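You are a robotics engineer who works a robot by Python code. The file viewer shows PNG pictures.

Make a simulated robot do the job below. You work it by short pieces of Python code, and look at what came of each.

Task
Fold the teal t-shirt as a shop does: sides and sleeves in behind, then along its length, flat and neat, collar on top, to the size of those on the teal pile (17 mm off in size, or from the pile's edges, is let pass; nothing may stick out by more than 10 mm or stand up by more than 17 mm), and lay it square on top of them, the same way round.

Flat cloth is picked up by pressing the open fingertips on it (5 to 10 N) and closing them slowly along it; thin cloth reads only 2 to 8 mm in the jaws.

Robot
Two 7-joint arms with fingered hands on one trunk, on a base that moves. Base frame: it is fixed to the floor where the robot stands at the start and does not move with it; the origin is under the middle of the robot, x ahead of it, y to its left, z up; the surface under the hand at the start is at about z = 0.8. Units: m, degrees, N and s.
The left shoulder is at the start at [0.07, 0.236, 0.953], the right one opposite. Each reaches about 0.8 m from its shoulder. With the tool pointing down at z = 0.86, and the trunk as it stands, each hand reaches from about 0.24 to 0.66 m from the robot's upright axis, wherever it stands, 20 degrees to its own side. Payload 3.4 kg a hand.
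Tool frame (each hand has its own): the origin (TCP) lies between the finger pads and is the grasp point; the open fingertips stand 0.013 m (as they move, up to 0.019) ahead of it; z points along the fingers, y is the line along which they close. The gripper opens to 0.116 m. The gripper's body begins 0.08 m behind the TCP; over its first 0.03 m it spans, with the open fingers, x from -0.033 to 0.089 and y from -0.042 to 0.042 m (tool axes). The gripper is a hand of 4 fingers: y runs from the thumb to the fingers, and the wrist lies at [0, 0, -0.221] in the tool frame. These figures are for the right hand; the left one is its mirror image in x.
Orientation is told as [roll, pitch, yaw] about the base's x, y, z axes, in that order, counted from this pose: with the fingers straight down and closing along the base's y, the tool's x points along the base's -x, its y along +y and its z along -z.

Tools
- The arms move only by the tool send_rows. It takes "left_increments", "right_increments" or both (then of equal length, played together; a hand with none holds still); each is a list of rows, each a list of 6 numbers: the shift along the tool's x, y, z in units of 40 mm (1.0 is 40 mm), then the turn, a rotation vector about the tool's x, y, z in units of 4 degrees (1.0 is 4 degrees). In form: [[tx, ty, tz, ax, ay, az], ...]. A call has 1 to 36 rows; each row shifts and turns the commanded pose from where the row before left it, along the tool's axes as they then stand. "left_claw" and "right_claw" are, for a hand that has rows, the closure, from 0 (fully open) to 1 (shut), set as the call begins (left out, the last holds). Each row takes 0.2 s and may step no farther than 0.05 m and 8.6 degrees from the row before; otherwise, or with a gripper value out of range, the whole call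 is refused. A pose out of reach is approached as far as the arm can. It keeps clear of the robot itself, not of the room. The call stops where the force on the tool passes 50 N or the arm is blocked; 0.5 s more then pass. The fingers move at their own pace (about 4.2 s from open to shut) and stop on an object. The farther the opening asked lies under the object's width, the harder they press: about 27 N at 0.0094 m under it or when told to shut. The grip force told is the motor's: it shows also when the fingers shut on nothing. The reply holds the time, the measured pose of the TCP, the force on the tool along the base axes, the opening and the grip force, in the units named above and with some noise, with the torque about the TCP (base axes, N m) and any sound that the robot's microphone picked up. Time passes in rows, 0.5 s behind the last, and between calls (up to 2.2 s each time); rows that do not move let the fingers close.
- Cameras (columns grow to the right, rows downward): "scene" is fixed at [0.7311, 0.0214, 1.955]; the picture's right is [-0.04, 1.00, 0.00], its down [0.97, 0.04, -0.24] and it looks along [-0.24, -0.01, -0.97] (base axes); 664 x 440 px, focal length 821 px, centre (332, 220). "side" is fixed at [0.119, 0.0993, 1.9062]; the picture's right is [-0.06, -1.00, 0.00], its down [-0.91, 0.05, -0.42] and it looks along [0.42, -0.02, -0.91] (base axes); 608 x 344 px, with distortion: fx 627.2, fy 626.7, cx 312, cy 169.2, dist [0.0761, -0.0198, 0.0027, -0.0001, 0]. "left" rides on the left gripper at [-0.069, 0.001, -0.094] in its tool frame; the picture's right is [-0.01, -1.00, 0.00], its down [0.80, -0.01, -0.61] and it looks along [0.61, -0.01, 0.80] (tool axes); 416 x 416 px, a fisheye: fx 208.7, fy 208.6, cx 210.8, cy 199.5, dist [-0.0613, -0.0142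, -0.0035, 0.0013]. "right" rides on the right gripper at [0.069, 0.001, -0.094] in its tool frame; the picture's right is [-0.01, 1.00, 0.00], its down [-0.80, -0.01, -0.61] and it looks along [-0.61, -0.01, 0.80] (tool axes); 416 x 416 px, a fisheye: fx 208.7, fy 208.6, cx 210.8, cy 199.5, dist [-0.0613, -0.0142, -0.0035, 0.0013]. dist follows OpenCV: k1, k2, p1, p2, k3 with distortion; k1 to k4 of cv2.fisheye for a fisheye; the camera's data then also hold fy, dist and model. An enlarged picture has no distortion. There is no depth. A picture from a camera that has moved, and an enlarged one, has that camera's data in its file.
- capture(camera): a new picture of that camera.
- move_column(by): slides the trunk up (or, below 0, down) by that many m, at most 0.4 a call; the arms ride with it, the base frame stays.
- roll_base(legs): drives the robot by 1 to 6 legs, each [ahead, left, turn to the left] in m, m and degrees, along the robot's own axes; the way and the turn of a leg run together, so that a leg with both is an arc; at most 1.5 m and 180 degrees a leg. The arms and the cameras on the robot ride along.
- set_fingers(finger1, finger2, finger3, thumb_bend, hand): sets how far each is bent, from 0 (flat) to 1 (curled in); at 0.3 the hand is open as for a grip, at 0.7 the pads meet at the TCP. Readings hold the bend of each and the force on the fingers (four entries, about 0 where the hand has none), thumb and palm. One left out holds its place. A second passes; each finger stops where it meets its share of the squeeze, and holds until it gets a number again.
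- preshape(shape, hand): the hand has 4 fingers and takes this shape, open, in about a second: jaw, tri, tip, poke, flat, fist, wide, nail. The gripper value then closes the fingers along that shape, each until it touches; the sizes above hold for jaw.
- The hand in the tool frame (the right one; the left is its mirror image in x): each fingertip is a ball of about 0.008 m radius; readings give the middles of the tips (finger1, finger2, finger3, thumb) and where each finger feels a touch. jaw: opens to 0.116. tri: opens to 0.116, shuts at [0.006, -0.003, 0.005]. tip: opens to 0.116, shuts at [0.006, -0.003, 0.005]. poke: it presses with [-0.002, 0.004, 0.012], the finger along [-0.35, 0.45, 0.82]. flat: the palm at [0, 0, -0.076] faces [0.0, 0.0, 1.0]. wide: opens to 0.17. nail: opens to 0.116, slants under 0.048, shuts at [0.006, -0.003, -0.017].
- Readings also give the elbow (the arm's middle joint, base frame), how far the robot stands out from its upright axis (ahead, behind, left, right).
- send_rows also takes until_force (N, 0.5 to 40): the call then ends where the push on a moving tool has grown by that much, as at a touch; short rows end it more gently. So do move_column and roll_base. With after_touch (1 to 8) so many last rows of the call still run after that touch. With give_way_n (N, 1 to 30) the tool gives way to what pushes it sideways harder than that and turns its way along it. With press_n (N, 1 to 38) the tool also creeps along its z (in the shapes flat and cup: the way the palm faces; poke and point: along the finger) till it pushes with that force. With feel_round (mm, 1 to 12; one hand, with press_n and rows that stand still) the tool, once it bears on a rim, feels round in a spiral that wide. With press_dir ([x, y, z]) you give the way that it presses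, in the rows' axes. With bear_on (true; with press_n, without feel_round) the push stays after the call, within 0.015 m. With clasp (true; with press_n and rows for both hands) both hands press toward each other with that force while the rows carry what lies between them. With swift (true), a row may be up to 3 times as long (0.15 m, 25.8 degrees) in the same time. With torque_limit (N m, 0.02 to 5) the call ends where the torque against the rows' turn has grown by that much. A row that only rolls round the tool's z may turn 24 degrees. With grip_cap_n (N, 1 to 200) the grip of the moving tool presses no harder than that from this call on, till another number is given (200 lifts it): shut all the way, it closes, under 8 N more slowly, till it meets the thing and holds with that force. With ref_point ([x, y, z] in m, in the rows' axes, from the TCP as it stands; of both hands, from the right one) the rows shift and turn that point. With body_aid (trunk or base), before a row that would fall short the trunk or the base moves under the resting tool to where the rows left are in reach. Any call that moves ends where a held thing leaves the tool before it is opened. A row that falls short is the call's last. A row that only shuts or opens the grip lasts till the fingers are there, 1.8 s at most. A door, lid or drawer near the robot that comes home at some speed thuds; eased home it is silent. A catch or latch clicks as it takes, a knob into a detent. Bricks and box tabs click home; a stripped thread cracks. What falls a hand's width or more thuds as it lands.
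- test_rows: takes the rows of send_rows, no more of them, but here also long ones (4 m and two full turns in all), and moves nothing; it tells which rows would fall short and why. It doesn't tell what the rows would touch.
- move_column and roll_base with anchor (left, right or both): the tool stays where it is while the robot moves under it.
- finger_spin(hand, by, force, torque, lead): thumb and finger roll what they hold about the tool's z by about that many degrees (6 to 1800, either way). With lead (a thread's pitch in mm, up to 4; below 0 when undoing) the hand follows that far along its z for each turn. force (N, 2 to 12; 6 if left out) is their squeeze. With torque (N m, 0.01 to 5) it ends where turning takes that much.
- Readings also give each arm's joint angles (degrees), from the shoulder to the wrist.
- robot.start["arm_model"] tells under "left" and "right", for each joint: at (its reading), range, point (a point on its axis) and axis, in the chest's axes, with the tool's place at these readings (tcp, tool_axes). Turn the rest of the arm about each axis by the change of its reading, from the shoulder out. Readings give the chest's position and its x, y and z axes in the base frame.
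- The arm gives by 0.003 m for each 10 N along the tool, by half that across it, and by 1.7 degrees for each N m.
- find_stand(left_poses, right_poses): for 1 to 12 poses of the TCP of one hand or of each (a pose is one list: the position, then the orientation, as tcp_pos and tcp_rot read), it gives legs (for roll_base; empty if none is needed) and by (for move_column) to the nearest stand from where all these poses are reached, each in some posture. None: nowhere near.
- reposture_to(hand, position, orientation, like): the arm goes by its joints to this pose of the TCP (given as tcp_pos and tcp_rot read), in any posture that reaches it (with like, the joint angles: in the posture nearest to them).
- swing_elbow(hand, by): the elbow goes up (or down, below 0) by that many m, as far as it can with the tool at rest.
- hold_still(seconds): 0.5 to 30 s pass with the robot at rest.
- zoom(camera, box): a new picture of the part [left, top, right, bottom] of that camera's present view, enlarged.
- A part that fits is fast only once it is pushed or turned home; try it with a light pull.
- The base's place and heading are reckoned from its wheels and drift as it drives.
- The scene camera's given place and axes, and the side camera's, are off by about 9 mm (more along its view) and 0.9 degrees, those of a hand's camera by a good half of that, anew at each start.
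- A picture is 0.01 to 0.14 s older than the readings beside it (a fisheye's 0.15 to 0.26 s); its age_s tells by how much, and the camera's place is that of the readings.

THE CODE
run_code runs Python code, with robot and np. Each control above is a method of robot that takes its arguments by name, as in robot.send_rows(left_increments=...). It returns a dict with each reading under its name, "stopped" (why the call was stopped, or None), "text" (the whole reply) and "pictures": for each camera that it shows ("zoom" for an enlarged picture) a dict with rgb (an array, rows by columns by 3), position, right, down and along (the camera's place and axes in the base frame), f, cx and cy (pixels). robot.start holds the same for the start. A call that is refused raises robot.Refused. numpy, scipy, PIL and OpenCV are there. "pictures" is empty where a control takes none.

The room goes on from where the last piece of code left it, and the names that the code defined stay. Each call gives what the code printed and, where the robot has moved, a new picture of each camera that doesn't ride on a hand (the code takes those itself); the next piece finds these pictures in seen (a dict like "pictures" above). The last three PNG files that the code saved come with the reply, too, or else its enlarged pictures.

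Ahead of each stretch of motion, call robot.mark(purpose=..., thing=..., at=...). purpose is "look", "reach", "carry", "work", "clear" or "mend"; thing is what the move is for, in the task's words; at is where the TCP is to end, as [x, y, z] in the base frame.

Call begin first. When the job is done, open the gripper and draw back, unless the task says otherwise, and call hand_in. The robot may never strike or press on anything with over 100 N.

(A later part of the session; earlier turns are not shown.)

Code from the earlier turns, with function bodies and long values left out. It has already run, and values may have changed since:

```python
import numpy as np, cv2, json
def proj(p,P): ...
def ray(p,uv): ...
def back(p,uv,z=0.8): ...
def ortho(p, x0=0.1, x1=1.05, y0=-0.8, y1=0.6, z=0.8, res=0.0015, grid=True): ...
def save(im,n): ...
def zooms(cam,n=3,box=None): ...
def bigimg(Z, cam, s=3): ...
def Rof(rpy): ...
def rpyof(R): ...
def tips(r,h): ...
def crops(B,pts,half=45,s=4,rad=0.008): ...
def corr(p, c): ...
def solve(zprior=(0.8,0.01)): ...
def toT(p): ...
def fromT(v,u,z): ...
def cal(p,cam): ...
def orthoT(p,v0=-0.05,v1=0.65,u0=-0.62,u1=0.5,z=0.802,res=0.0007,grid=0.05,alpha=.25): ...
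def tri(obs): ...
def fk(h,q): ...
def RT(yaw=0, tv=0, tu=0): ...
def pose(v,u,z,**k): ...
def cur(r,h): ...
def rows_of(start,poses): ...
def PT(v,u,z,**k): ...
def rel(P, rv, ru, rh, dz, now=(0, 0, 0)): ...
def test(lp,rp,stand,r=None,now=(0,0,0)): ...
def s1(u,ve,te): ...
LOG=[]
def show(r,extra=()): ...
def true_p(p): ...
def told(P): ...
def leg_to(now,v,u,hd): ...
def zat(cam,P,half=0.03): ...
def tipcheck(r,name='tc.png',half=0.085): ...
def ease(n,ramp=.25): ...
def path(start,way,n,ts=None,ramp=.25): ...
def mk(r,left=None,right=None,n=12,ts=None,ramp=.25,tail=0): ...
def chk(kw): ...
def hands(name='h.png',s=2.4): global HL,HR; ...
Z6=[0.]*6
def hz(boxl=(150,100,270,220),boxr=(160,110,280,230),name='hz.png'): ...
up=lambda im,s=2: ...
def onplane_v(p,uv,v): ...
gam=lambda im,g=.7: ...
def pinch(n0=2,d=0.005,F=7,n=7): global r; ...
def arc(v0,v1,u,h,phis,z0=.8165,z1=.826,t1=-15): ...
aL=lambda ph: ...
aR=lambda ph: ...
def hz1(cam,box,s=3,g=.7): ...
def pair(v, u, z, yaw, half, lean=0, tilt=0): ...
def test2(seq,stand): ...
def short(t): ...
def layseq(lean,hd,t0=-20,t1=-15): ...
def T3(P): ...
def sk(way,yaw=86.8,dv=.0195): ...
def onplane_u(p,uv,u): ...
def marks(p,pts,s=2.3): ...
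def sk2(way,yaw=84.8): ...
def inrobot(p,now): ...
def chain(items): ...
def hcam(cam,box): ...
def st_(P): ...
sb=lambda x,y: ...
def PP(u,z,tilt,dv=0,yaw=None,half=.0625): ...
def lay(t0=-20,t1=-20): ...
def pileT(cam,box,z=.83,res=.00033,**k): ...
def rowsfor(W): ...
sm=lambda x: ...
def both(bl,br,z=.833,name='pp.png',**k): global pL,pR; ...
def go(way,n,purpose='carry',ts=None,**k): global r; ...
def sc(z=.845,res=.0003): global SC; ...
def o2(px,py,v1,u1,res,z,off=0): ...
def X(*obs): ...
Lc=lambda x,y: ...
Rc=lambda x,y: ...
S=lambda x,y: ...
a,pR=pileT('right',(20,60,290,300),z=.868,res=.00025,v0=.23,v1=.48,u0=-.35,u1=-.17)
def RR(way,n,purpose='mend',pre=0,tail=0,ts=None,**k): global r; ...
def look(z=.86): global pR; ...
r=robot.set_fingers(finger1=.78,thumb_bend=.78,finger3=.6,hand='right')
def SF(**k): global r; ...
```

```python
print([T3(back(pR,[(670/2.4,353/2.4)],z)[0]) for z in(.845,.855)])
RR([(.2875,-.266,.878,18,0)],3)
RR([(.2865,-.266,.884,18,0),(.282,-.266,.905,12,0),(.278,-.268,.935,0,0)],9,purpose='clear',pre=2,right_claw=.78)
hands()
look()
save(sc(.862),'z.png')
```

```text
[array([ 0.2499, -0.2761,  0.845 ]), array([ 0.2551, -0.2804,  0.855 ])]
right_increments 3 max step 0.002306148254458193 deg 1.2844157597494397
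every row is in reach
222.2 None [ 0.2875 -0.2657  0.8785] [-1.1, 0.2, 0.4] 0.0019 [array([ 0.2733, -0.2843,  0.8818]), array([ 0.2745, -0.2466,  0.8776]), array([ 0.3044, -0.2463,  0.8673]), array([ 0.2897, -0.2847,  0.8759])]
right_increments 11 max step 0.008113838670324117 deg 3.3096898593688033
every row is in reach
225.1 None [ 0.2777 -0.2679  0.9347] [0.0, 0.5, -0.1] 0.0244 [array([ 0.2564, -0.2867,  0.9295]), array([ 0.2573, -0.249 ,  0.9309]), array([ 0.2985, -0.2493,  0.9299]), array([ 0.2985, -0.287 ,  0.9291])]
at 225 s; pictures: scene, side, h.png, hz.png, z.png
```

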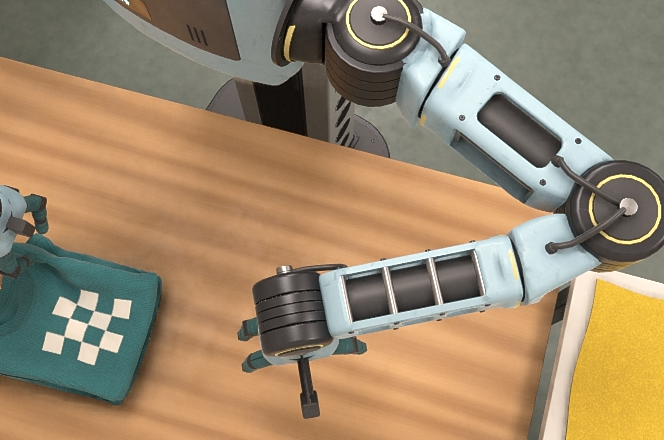

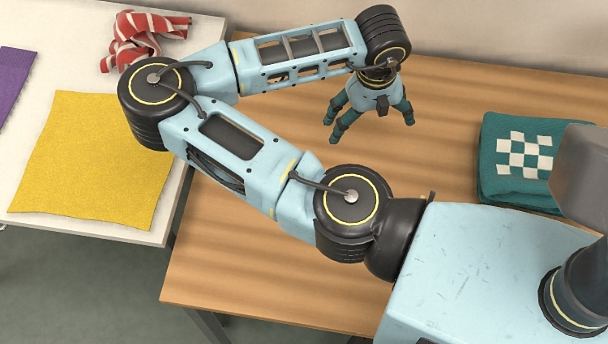

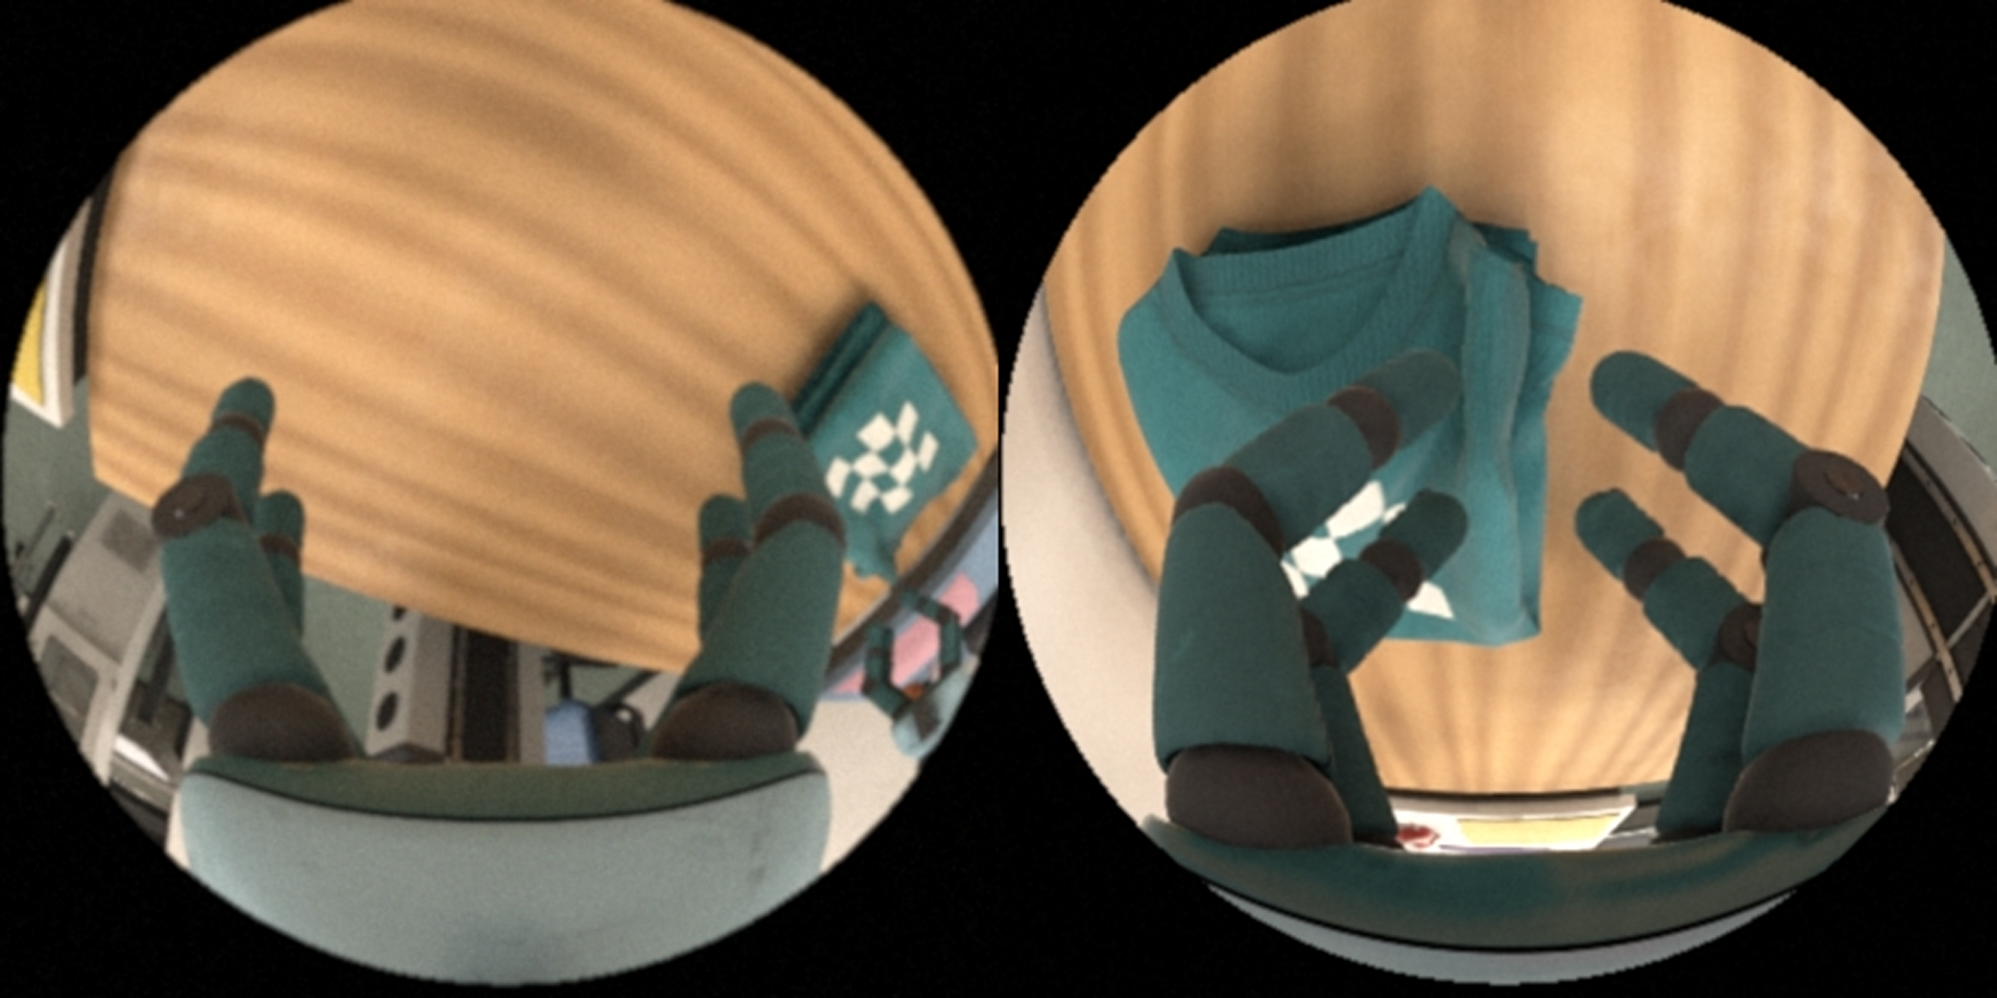

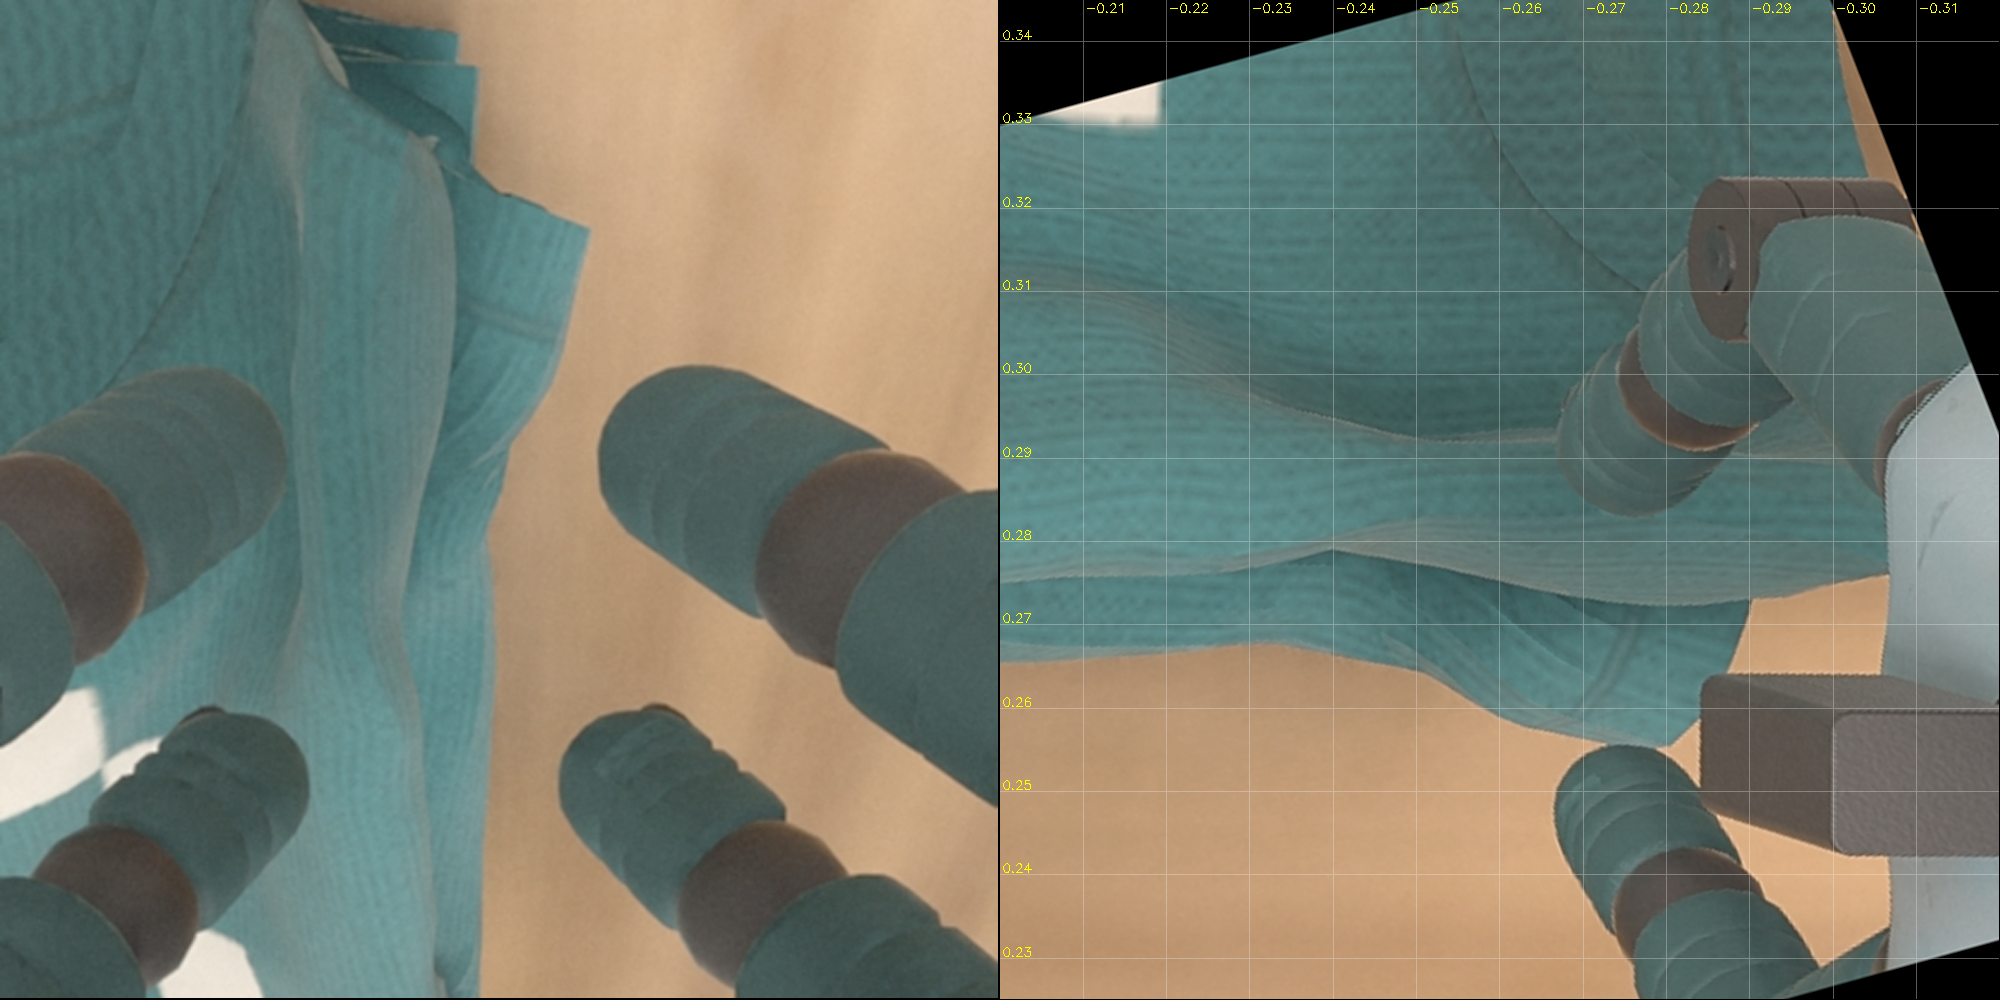

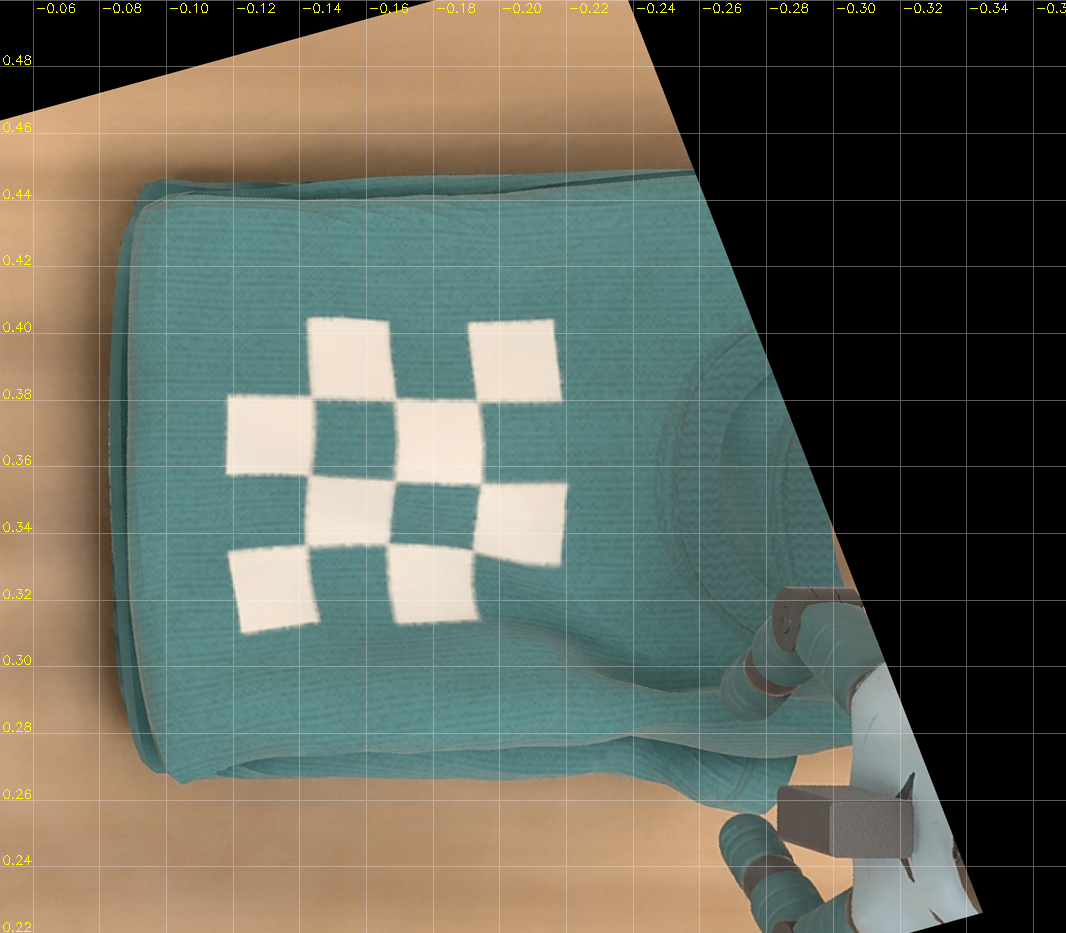

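```python
def byball(v,u,z,tv,tip,tu=0,yaw=90):
    R=RT(yaw=yaw,tv=tv,tu=tu); return (fromT(v,u,z)-R@np.array(tip),R)
def RB(W,n,purpose='mend',pre=0,tail=0,ts=None,**k):
    global r
    kw=mk(r,None,W,n=n,ts=ts,tail=tail); kw={a:[Z6]*pre+b for a,b in kw.items()}
    if chk(kw):
        robot.mark(purpose=purpose,thing='teal t-shirt',at=[float(x) for x in W[-1][0]])
        r=robot.send_rows(**kw,**k); LOG.append(r)
        print(r['t'],r['stopped'],T3(true_p(r['right_tcp_pos'])),r['right_contact_force'],r['right_width'],[T3(x) for x in true_p(tips(r,'right'))])
def look2(z=.86,box=(130,90,330,290)):
    global pR
    pR=hcam('right',box); a=up(gam(pR['rgb'],.7),2.4)
    s=cal(robot.zoom(camera='scene',box=[0,210,110,300])['pictures']['zoom'],'scene')
    b=gam(orthoT(s,v0=.225,v1=.345,u0=-.32,u1=-.2,z=z,res=.00012,grid=.01),.75)
    o=np.zeros((1000,2000,3),np.uint8); o[:a.shape[0],:a.shape[1]]=a[:1000,:1000]; o[:b.shape[0],1000:1000+b.shape[1]]=b[:1000,:1000]; save(o,'hz.png')
pPrev=hcam('right',(150,80,270,200)); save(up(gam(pPrev['rgb'],.7),2.4),'z.png')
TIP=[-.019,.033,.006]
RB([byball(.238,-.272,.895,-25,TIP),byball(.238,-.274,.862,-45,TIP)],10,right_claw=.57)
print(r['right_fingertips'])
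look2()
```

```text
right_increments 10 max step 0.008411317588605888 deg 5.712327106148352
every row is in reach
227.5 None [ 0.2574 -0.2936  0.8898] [3.1, -0.9, 1.5] 0.0488 [array([ 0.2373, -0.3125,  0.8639]), array([ 0.2384, -0.2749,  0.8633]), array([ 0.2844, -0.2747,  0.9095]), array([ 0.2838, -0.3123,  0.9094])]
[[0.0189, 0.0325, 0.004], [-0.0187, 0.0322, 0.0051], [-0.0189, -0.033, 0.0053], [0.0187, -0.0325, 0.005]]
at 227 s; pictures: scene, side, z.png, hz.png
```

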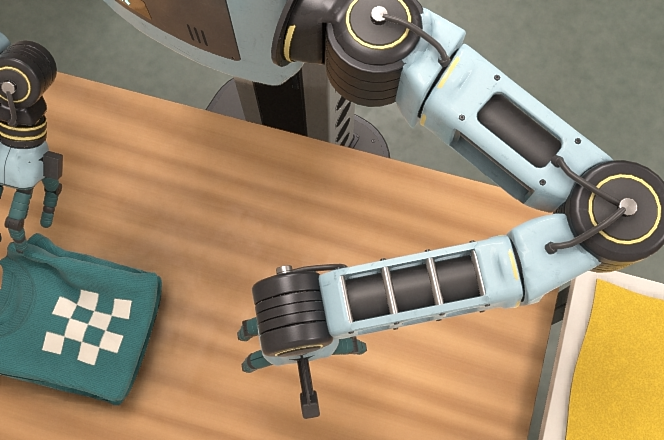

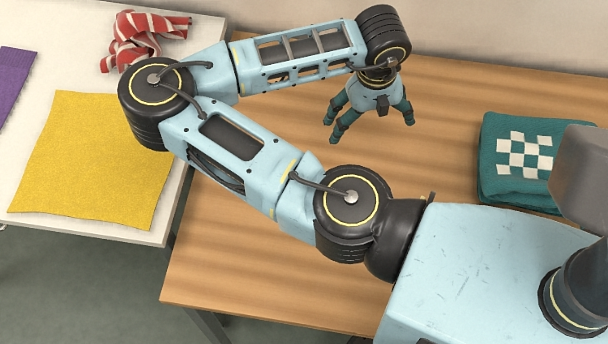

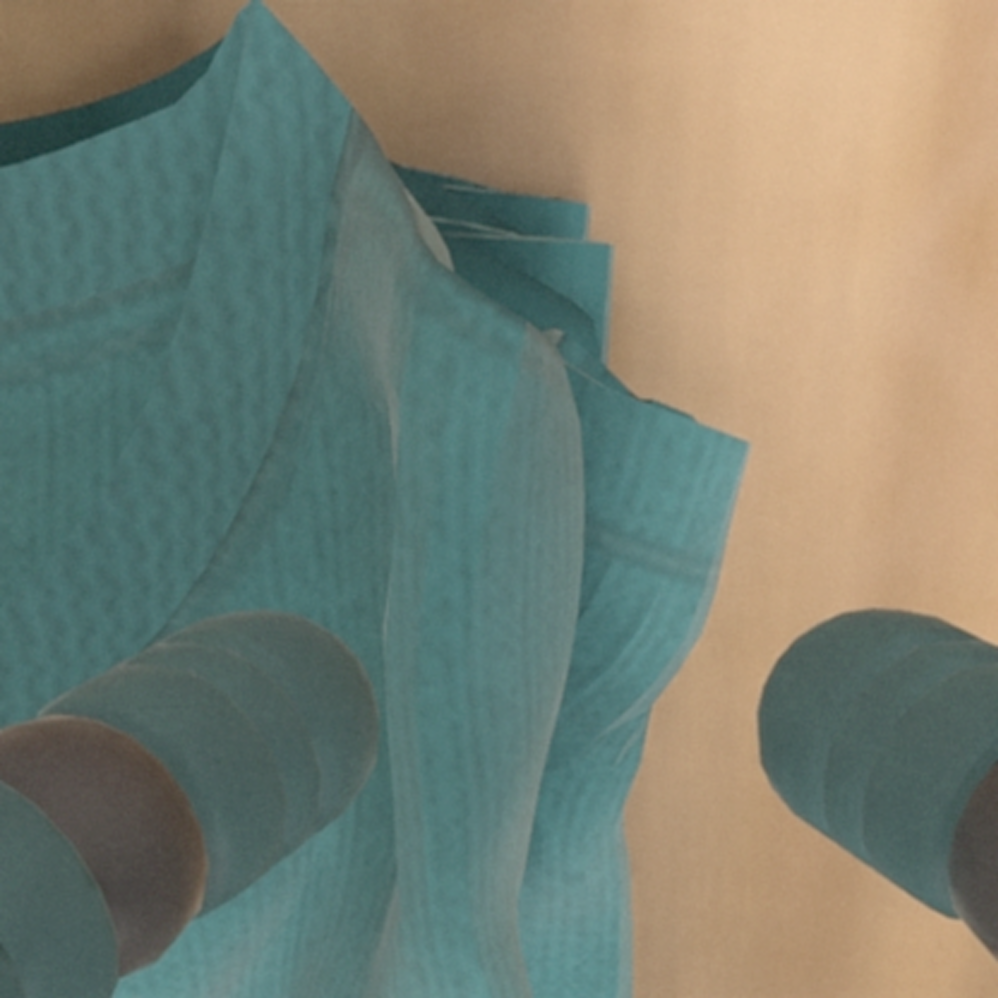

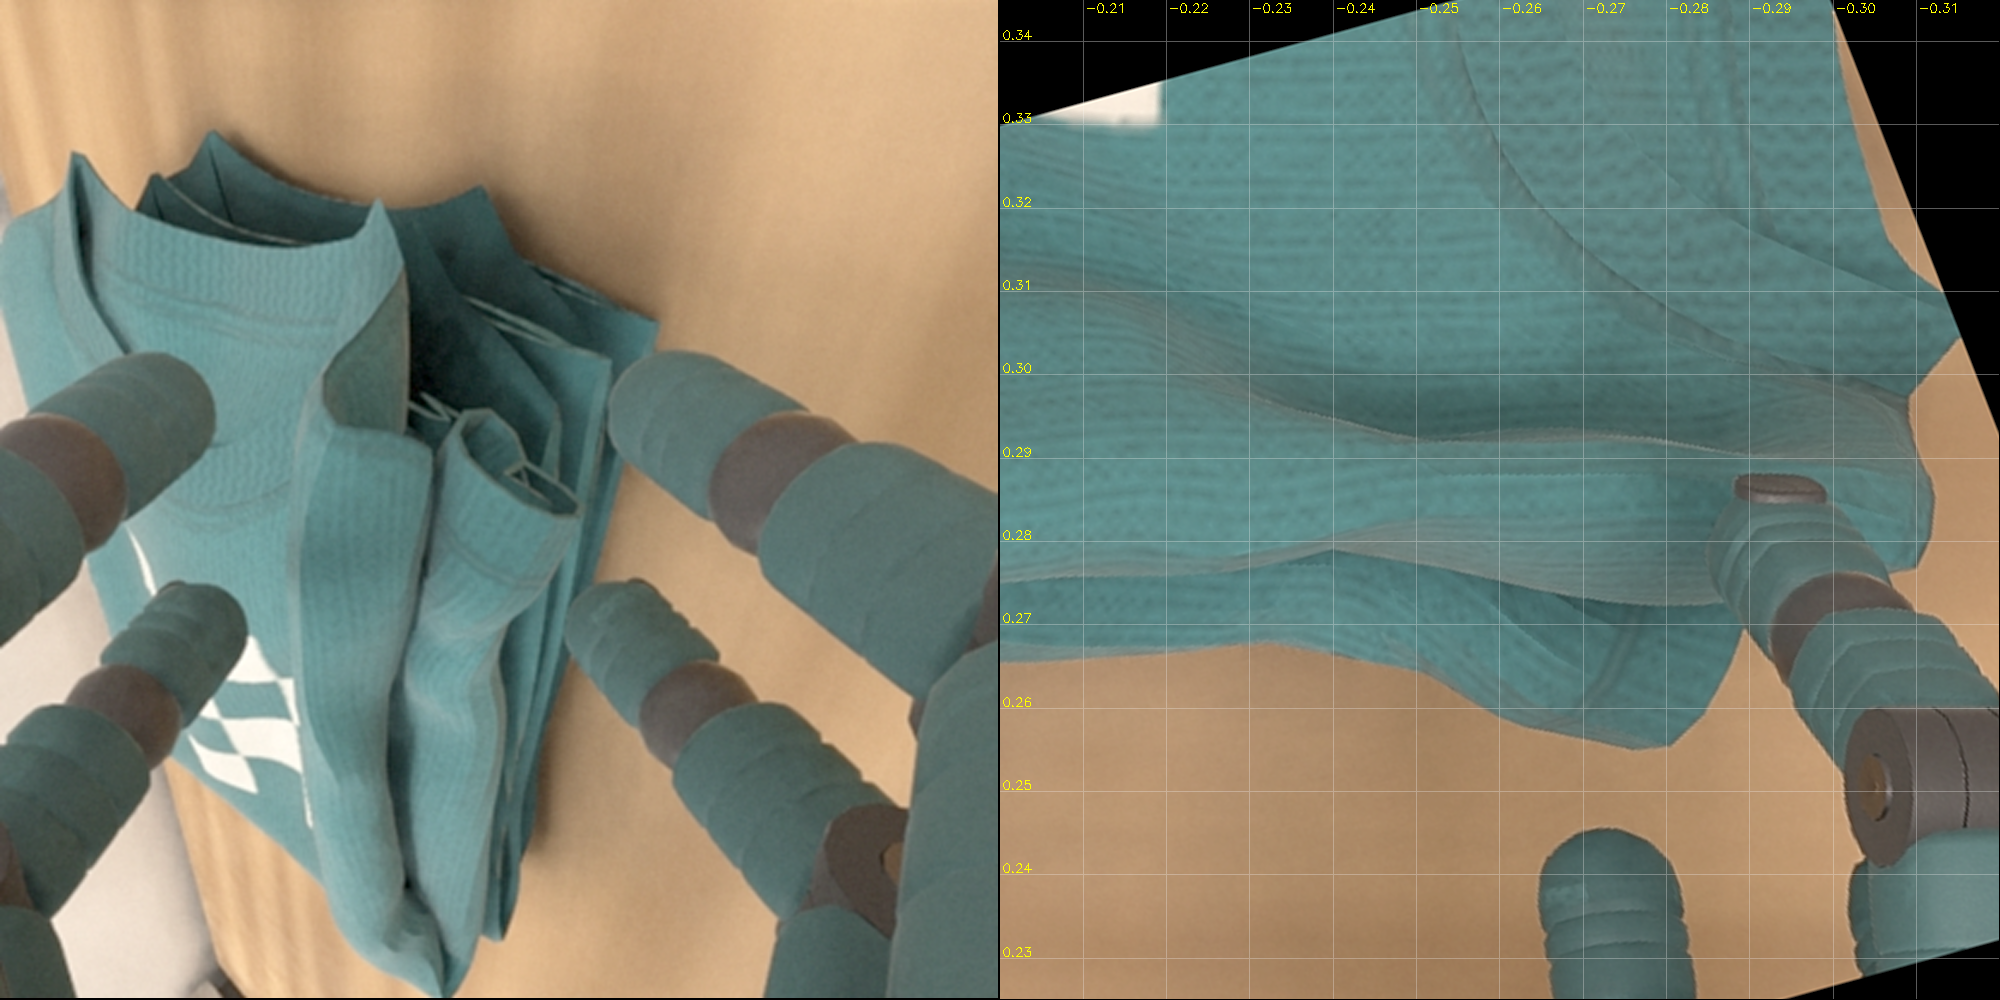

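```python
print(TIP)
look2()
```

```text
[-0.019, 0.033, 0.006]
at 227 s; pictures: hz.png
```

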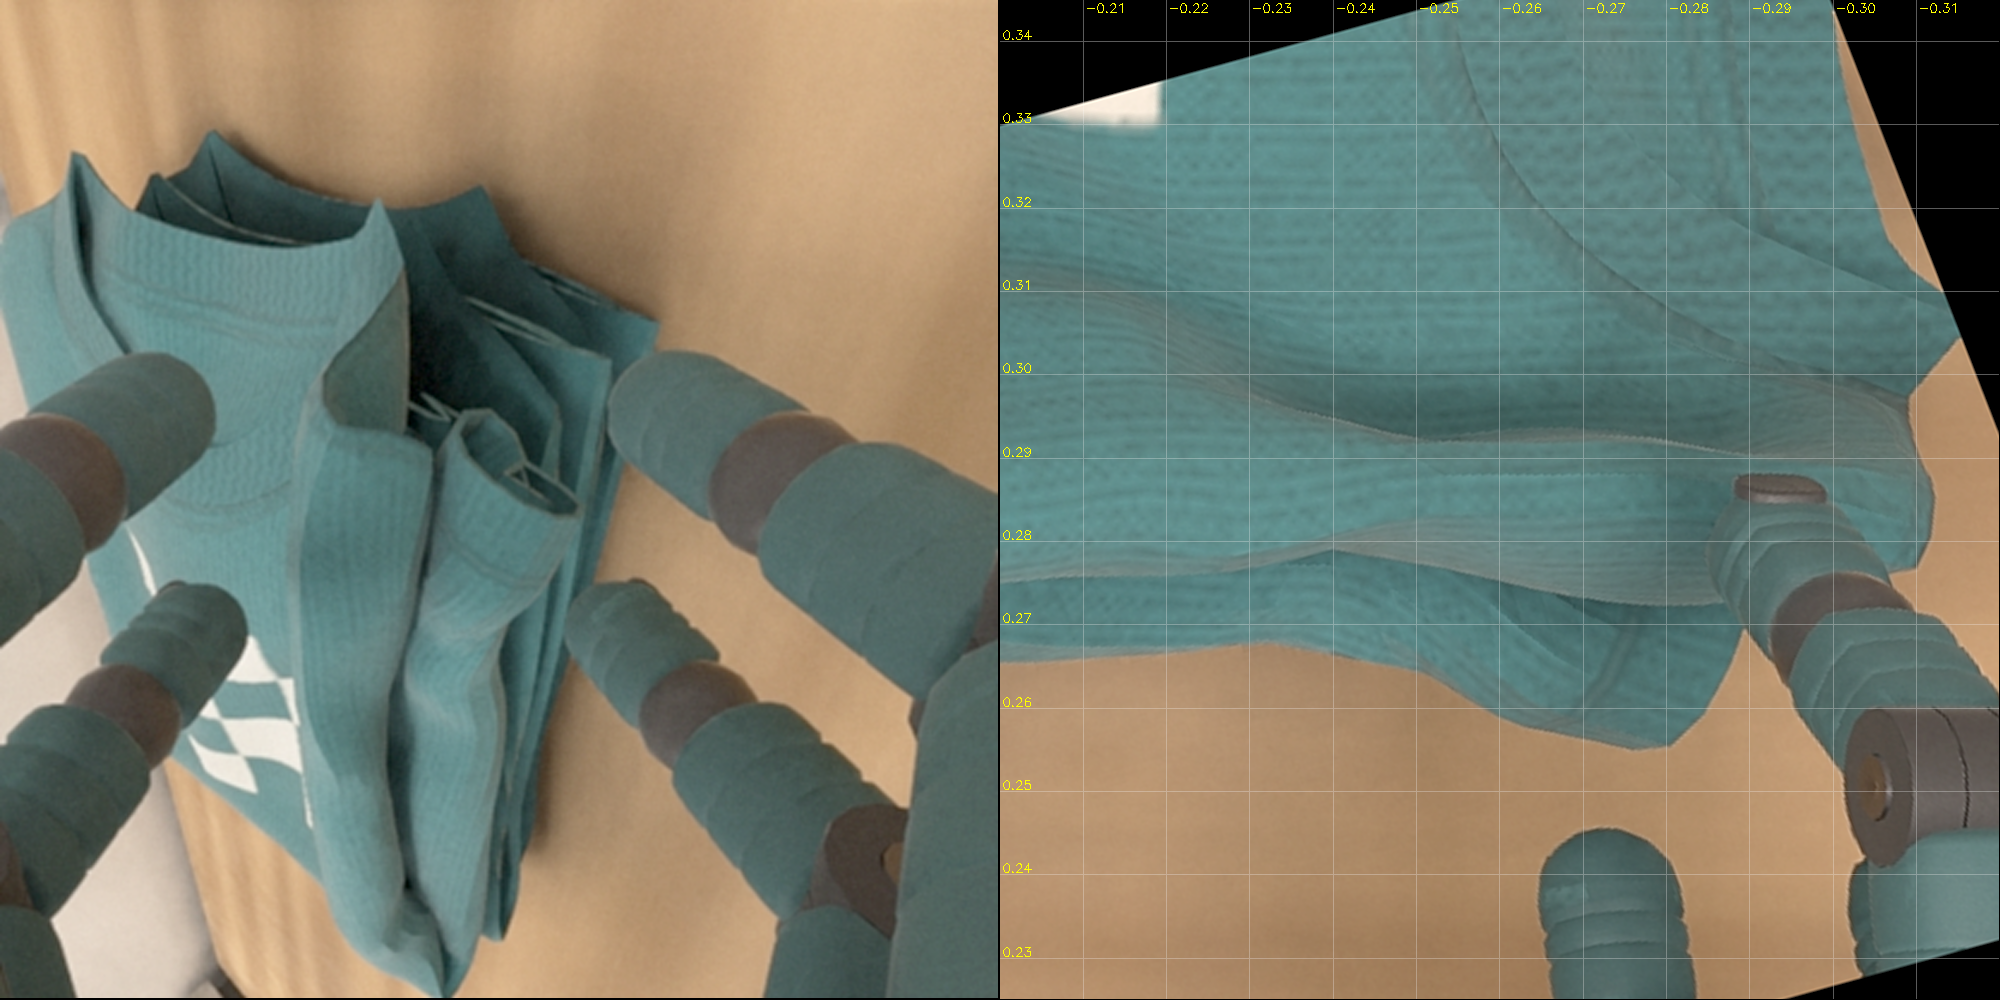

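```python
RB([byball(0.246,-0.275,0.857,-45,TIP),byball(0.268,-0.275,0.856,-45,TIP)],8)
look2()
```

```text
right_increments 8 max step 0.005098437370592336 deg 0.17912088327936368
every row is in reach
230.3 None [ 0.287  -0.2931  0.8838] [2.4, -0.6, 0.9] 0.0488 [array([ 0.2669, -0.312 ,  0.858 ]), array([ 0.268 , -0.2744,  0.8573]), array([ 0.314 , -0.2742,  0.9034]), array([ 0.3134, -0.3118,  0.9034])]
at 230 s; pictures: scene, side, hz.png
```

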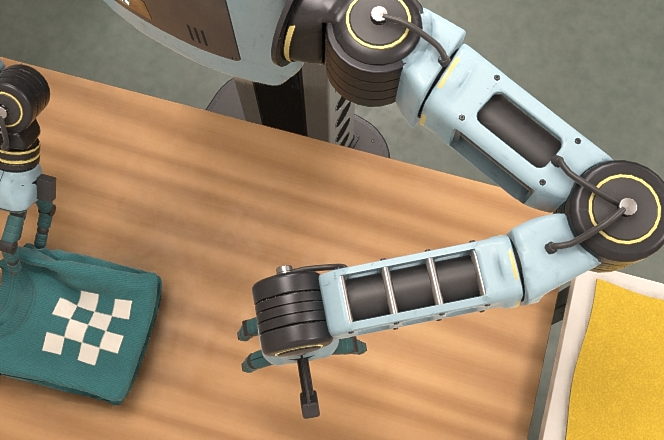

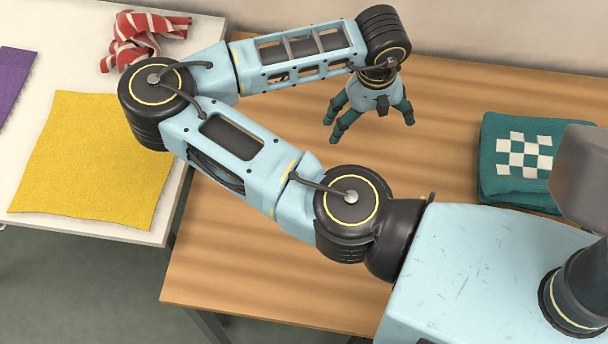

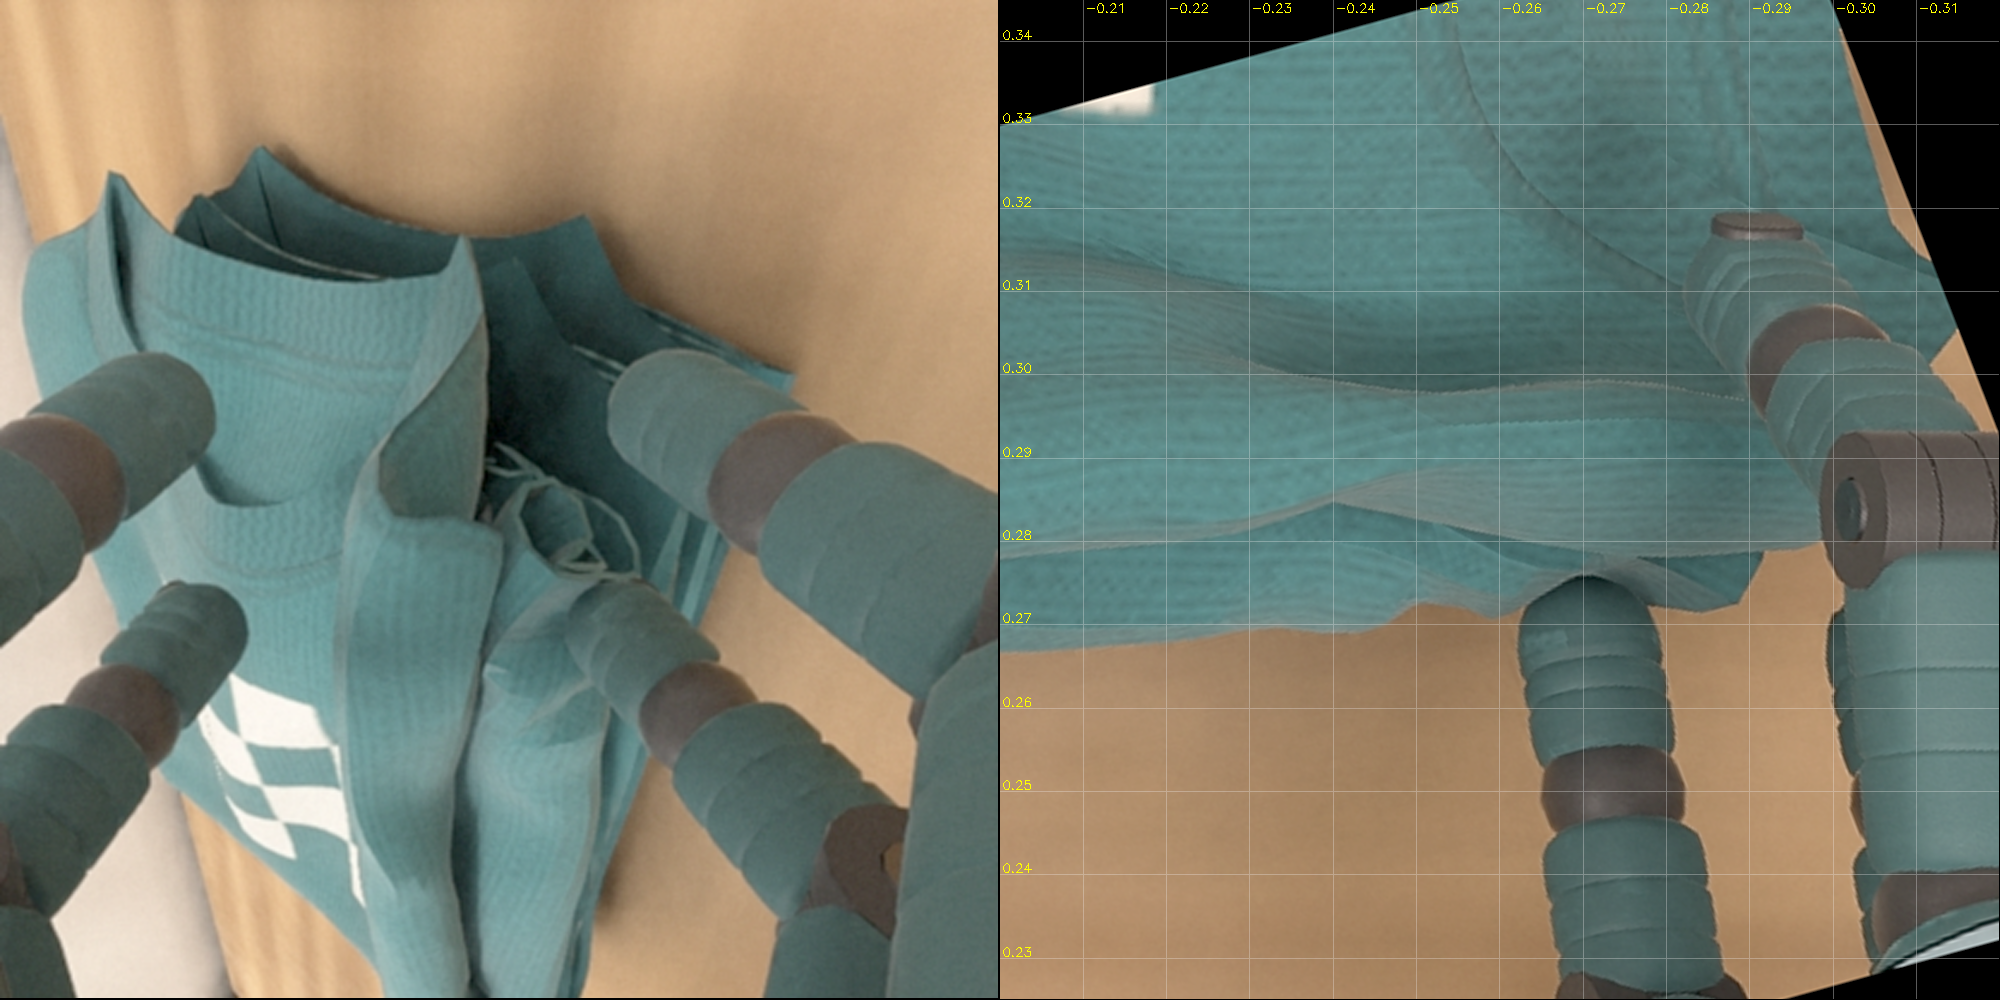

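```python
print([k for k in r.keys() if k.startswith('right')])
print(r['right_bend'],r.get('right_tips'),r.get('right_finger_forces'))
tb=[]
for x in LOG:
    try:
        if 'right_bend' in x:
            R_=cur(x,'right')[1]; p_=np.array(x['right_tcp_pos']); tt=(np.array(tips(x,'right'))-p_)@R_
            tb.append((x['right_bend'][2] if not isinstance(x['right_bend'],dict) else x['right_bend']['finger3'],*np.round(tt[2],4)))
    except Exception as e: pass
for t_ in sorted(set(tb)): print(t_)
print(r['text'])
```

```text
['right_tcp_pos', 'right_tcp_rot', 'right_contact_force', 'right_wrist_torque', 'right_width', 'right_grasp_force', 'right_shape', 'right_bend', 'right_finger forces', 'right_fingertips', 'right_joint angles', 'right_elbow', "right joints allow a turn about the tool's z of"]
[0.53, 0.53, 0.53, 0.53] None None
(0.3, np.float64(-0.0188), np.float64(-0.0659), np.float64(0.005))
(0.53, np.float64(-0.0195), np.float64(-0.0319), np.float64(0.0061))
(0.53, np.float64(-0.0192), np.float64(-0.0327), np.float64(0.0053))
(0.53, np.float64(-0.0189), np.float64(-0.033), np.float64(0.0053))
(0.55, np.float64(-0.0202), np.float64(-0.0302), np.float64(0.0047))
(0.55, np.float64(-0.0187), np.float64(-0.0303), np.float64(0.004))
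(0.56, np.float64(-0.0189), np.float64(-0.0279), np.float64(0.0041))
(0.56, np.float64(-0.0188), np.float64(-0.0288), np.float64(0.0052))
(0.57, np.float64(-0.0185), np.float64(-0.0259), np.float64(0.0054))
(0.59, np.float64(-0.0192), np.float64(-0.0225), np.float64(0.0055))
(0.59, np.float64(-0.019), np.float64(-0.0239), np.float64(0.0034))
(0.6, np.float64(-0.0192), np.float64(-0.0234), np.float64(0.0055))
(0.6, np.float64(-0.0192), np.float64(-0.023), np.float64(0.005))
(0.6, np.float64(-0.0188), np.float64(-0.0233), np.float64(0.0037))
(0.61, np.float64(-0.0186), np.float64(-0.0208), np.float64(0.0048))
(0.62, np.float64(-0.0195), np.float64(-0.0194), np.float64(0.0055))
(0.62, np.float64(-0.0188), np.float64(-0.02), np.float64(0.0039))
(0.62, np.float64(-0.0186), np.float64(-0.0193), np.float64(0.0049))
(0.62, np.float64(-0.0183), np.float64(-0.0192), np.float64(0.0036))
(0.63, np.float64(-0.0188), np.float64(-0.0188), np.float64(0.004))
(0.64, np.float64(-0.0192), np.float64(-0.0169), np.float64(0.0034))
(0.65, np.float64(-0.0187), np.float64(-0.0145), np.float64(0.0035))
(0.67, np.float64(-0.0196), np.float64(-0.0104), np.float64(0.0067))
(0.67, np.float64(-0.0186), np.float64(-0.0112), np.float64(0.0066))
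(0.68, np.float64(-0.0191), np.float64(-0.0097), np.float64(0.006))
(0.68, np.float64(-0.0189), np.float64(-0.0098), np.float64(0.0073))
(0.69, np.float64(-0.0191), np.float64(-0.0088), np.float64(0.0052))
(0.7, np.float64(-0.0193), np.float64(-0.0097), np.float64(0.0014))
(0.71, np.float64(-0.02), np.float64(-0.0064), np.float64(0.0059))
(0.71, np.float64(-0.0187), np.float64(-0.0038), np.float64(0.0058))
(0.72, np.float64(-0.0187), np.float64(-0.0038), np.float64(0.0058))
(0.74, np.float64(-0.0186), np.float64(-0.0017), np.float64(-0.0022))
t: 230.3
left_tcp_pos: [0.6329, -0.0144, 0.99]
left_tcp_rot: [0.1, -0.1, 12.3]
left_contact_force: [0.6, -0.5, 0.5]
left_wrist_torque: [0.08, 0.08, -0.02]
left_width: 0.1151
left_grasp_force: 0.1
left_shape: jaw
left_bend: [0.3, 0.3, 0.3, 0.31]
left_finger forces: [0.0, 0.1, 0.1, 0.0, 0.0, 0.0]
left_fingertips: [[-0.0193, 0.0659, 0.0049], [0.0194, 0.0655, 0.005], [0.0197, -0.0657, 0.0046], [-0.0186, -0.0667, 0.0053]]
left_joint angles: [92.3, 87.3, -96.8, 136.2, -93.3, 86.9, -1.7]
left_elbow: [0.529, 0.273, 1.231]
right_tcp_pos: [0.5192, -0.4113, 0.8838]
right_tcp_rot: [-45.2, 0.1, 77.1]
right_contact_force: [2.4, -0.6, 0.9]
right_wrist_torque: [0.06, 0.43, -0.03]
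right_width: 0.0488
right_grasp_force: 0.0
right_shape: jaw
right_bend: [0.53, 0.53, 0.53, 0.53]
right_finger forces: [0.1, 0.1, 0.1, 0.1, 0.1, 0.0]
right_fingertips: [[0.0189, 0.0325, 0.004], [-0.0187, 0.0322, 0.0051], [-0.0189, -0.033, 0.0053], [0.0187, -0.0325, 0.005]]
right_joint angles: [73.4, 48.4, -118.6, 132.7, 3.4, -69.1, -82.0]
right_elbow: [0.235, -0.623, 1.162]
right joints allow a turn about the tool's z of: [360.0, -120.0]
trunk travel left (down, up): [-0.739, 0.201]
robot x, y, heading: [0.198, -0.1274, -27.1]
stands out: [0.46, 0.26, 0.57, 0.49]
chest position: [0.201, -0.1289, 1.2323]
chest axes: [[0.8898, -0.4563, -0.0018], [0.4563, 0.8898, -0.0006], [0.0019, -0.0003, 1.0]]
at 230 s; pictures: none, as the robot has not moved
```

```python
RB([byball(0.269,-0.275,0.856,-38,TIP),byball(0.270,-0.275,0.856,-31,TIP)],6)
SF(finger1=.53,finger2=.53,finger3=.75,thumb_bend=.53)
print(r['right_fingertips'],r['right_finger forces'])
look2()
```

```text
right_increments 6 max step 0.0020961566228161143 deg 3.0127017330230075
every row is in reach
232.1 None [ 0.2948 -0.2938  0.8777] [1.6, -0.4, 1.0] 0.0488 [array([ 0.2689, -0.3127,  0.8577]), array([ 0.2696, -0.2751,  0.8569]), array([ 0.3258, -0.2748,  0.8899]), array([ 0.3253, -0.3124,  0.8899])]
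233.2 None [0.53, 0.53, 0.73, 0.53] [1.5, -0.1, 0.9] 0.0507 0.0 [array([ 0.2691, -0.3127,  0.8578]), array([ 0.2698, -0.2751,  0.857 ]), array([ 0.2978, -0.2752,  0.8789]), array([ 0.3255, -0.3123,  0.8901])]
[[0.0189, 0.0325, 0.004], [-0.0187, 0.0322, 0.0051], [-0.0185, -0.0031, 0.0005], [0.0187, -0.0325, 0.005]] [0.1, 0.0, 0.0, 0.0, 0.0, 0.1]
at 233 s; pictures: scene, side, hz.png
```

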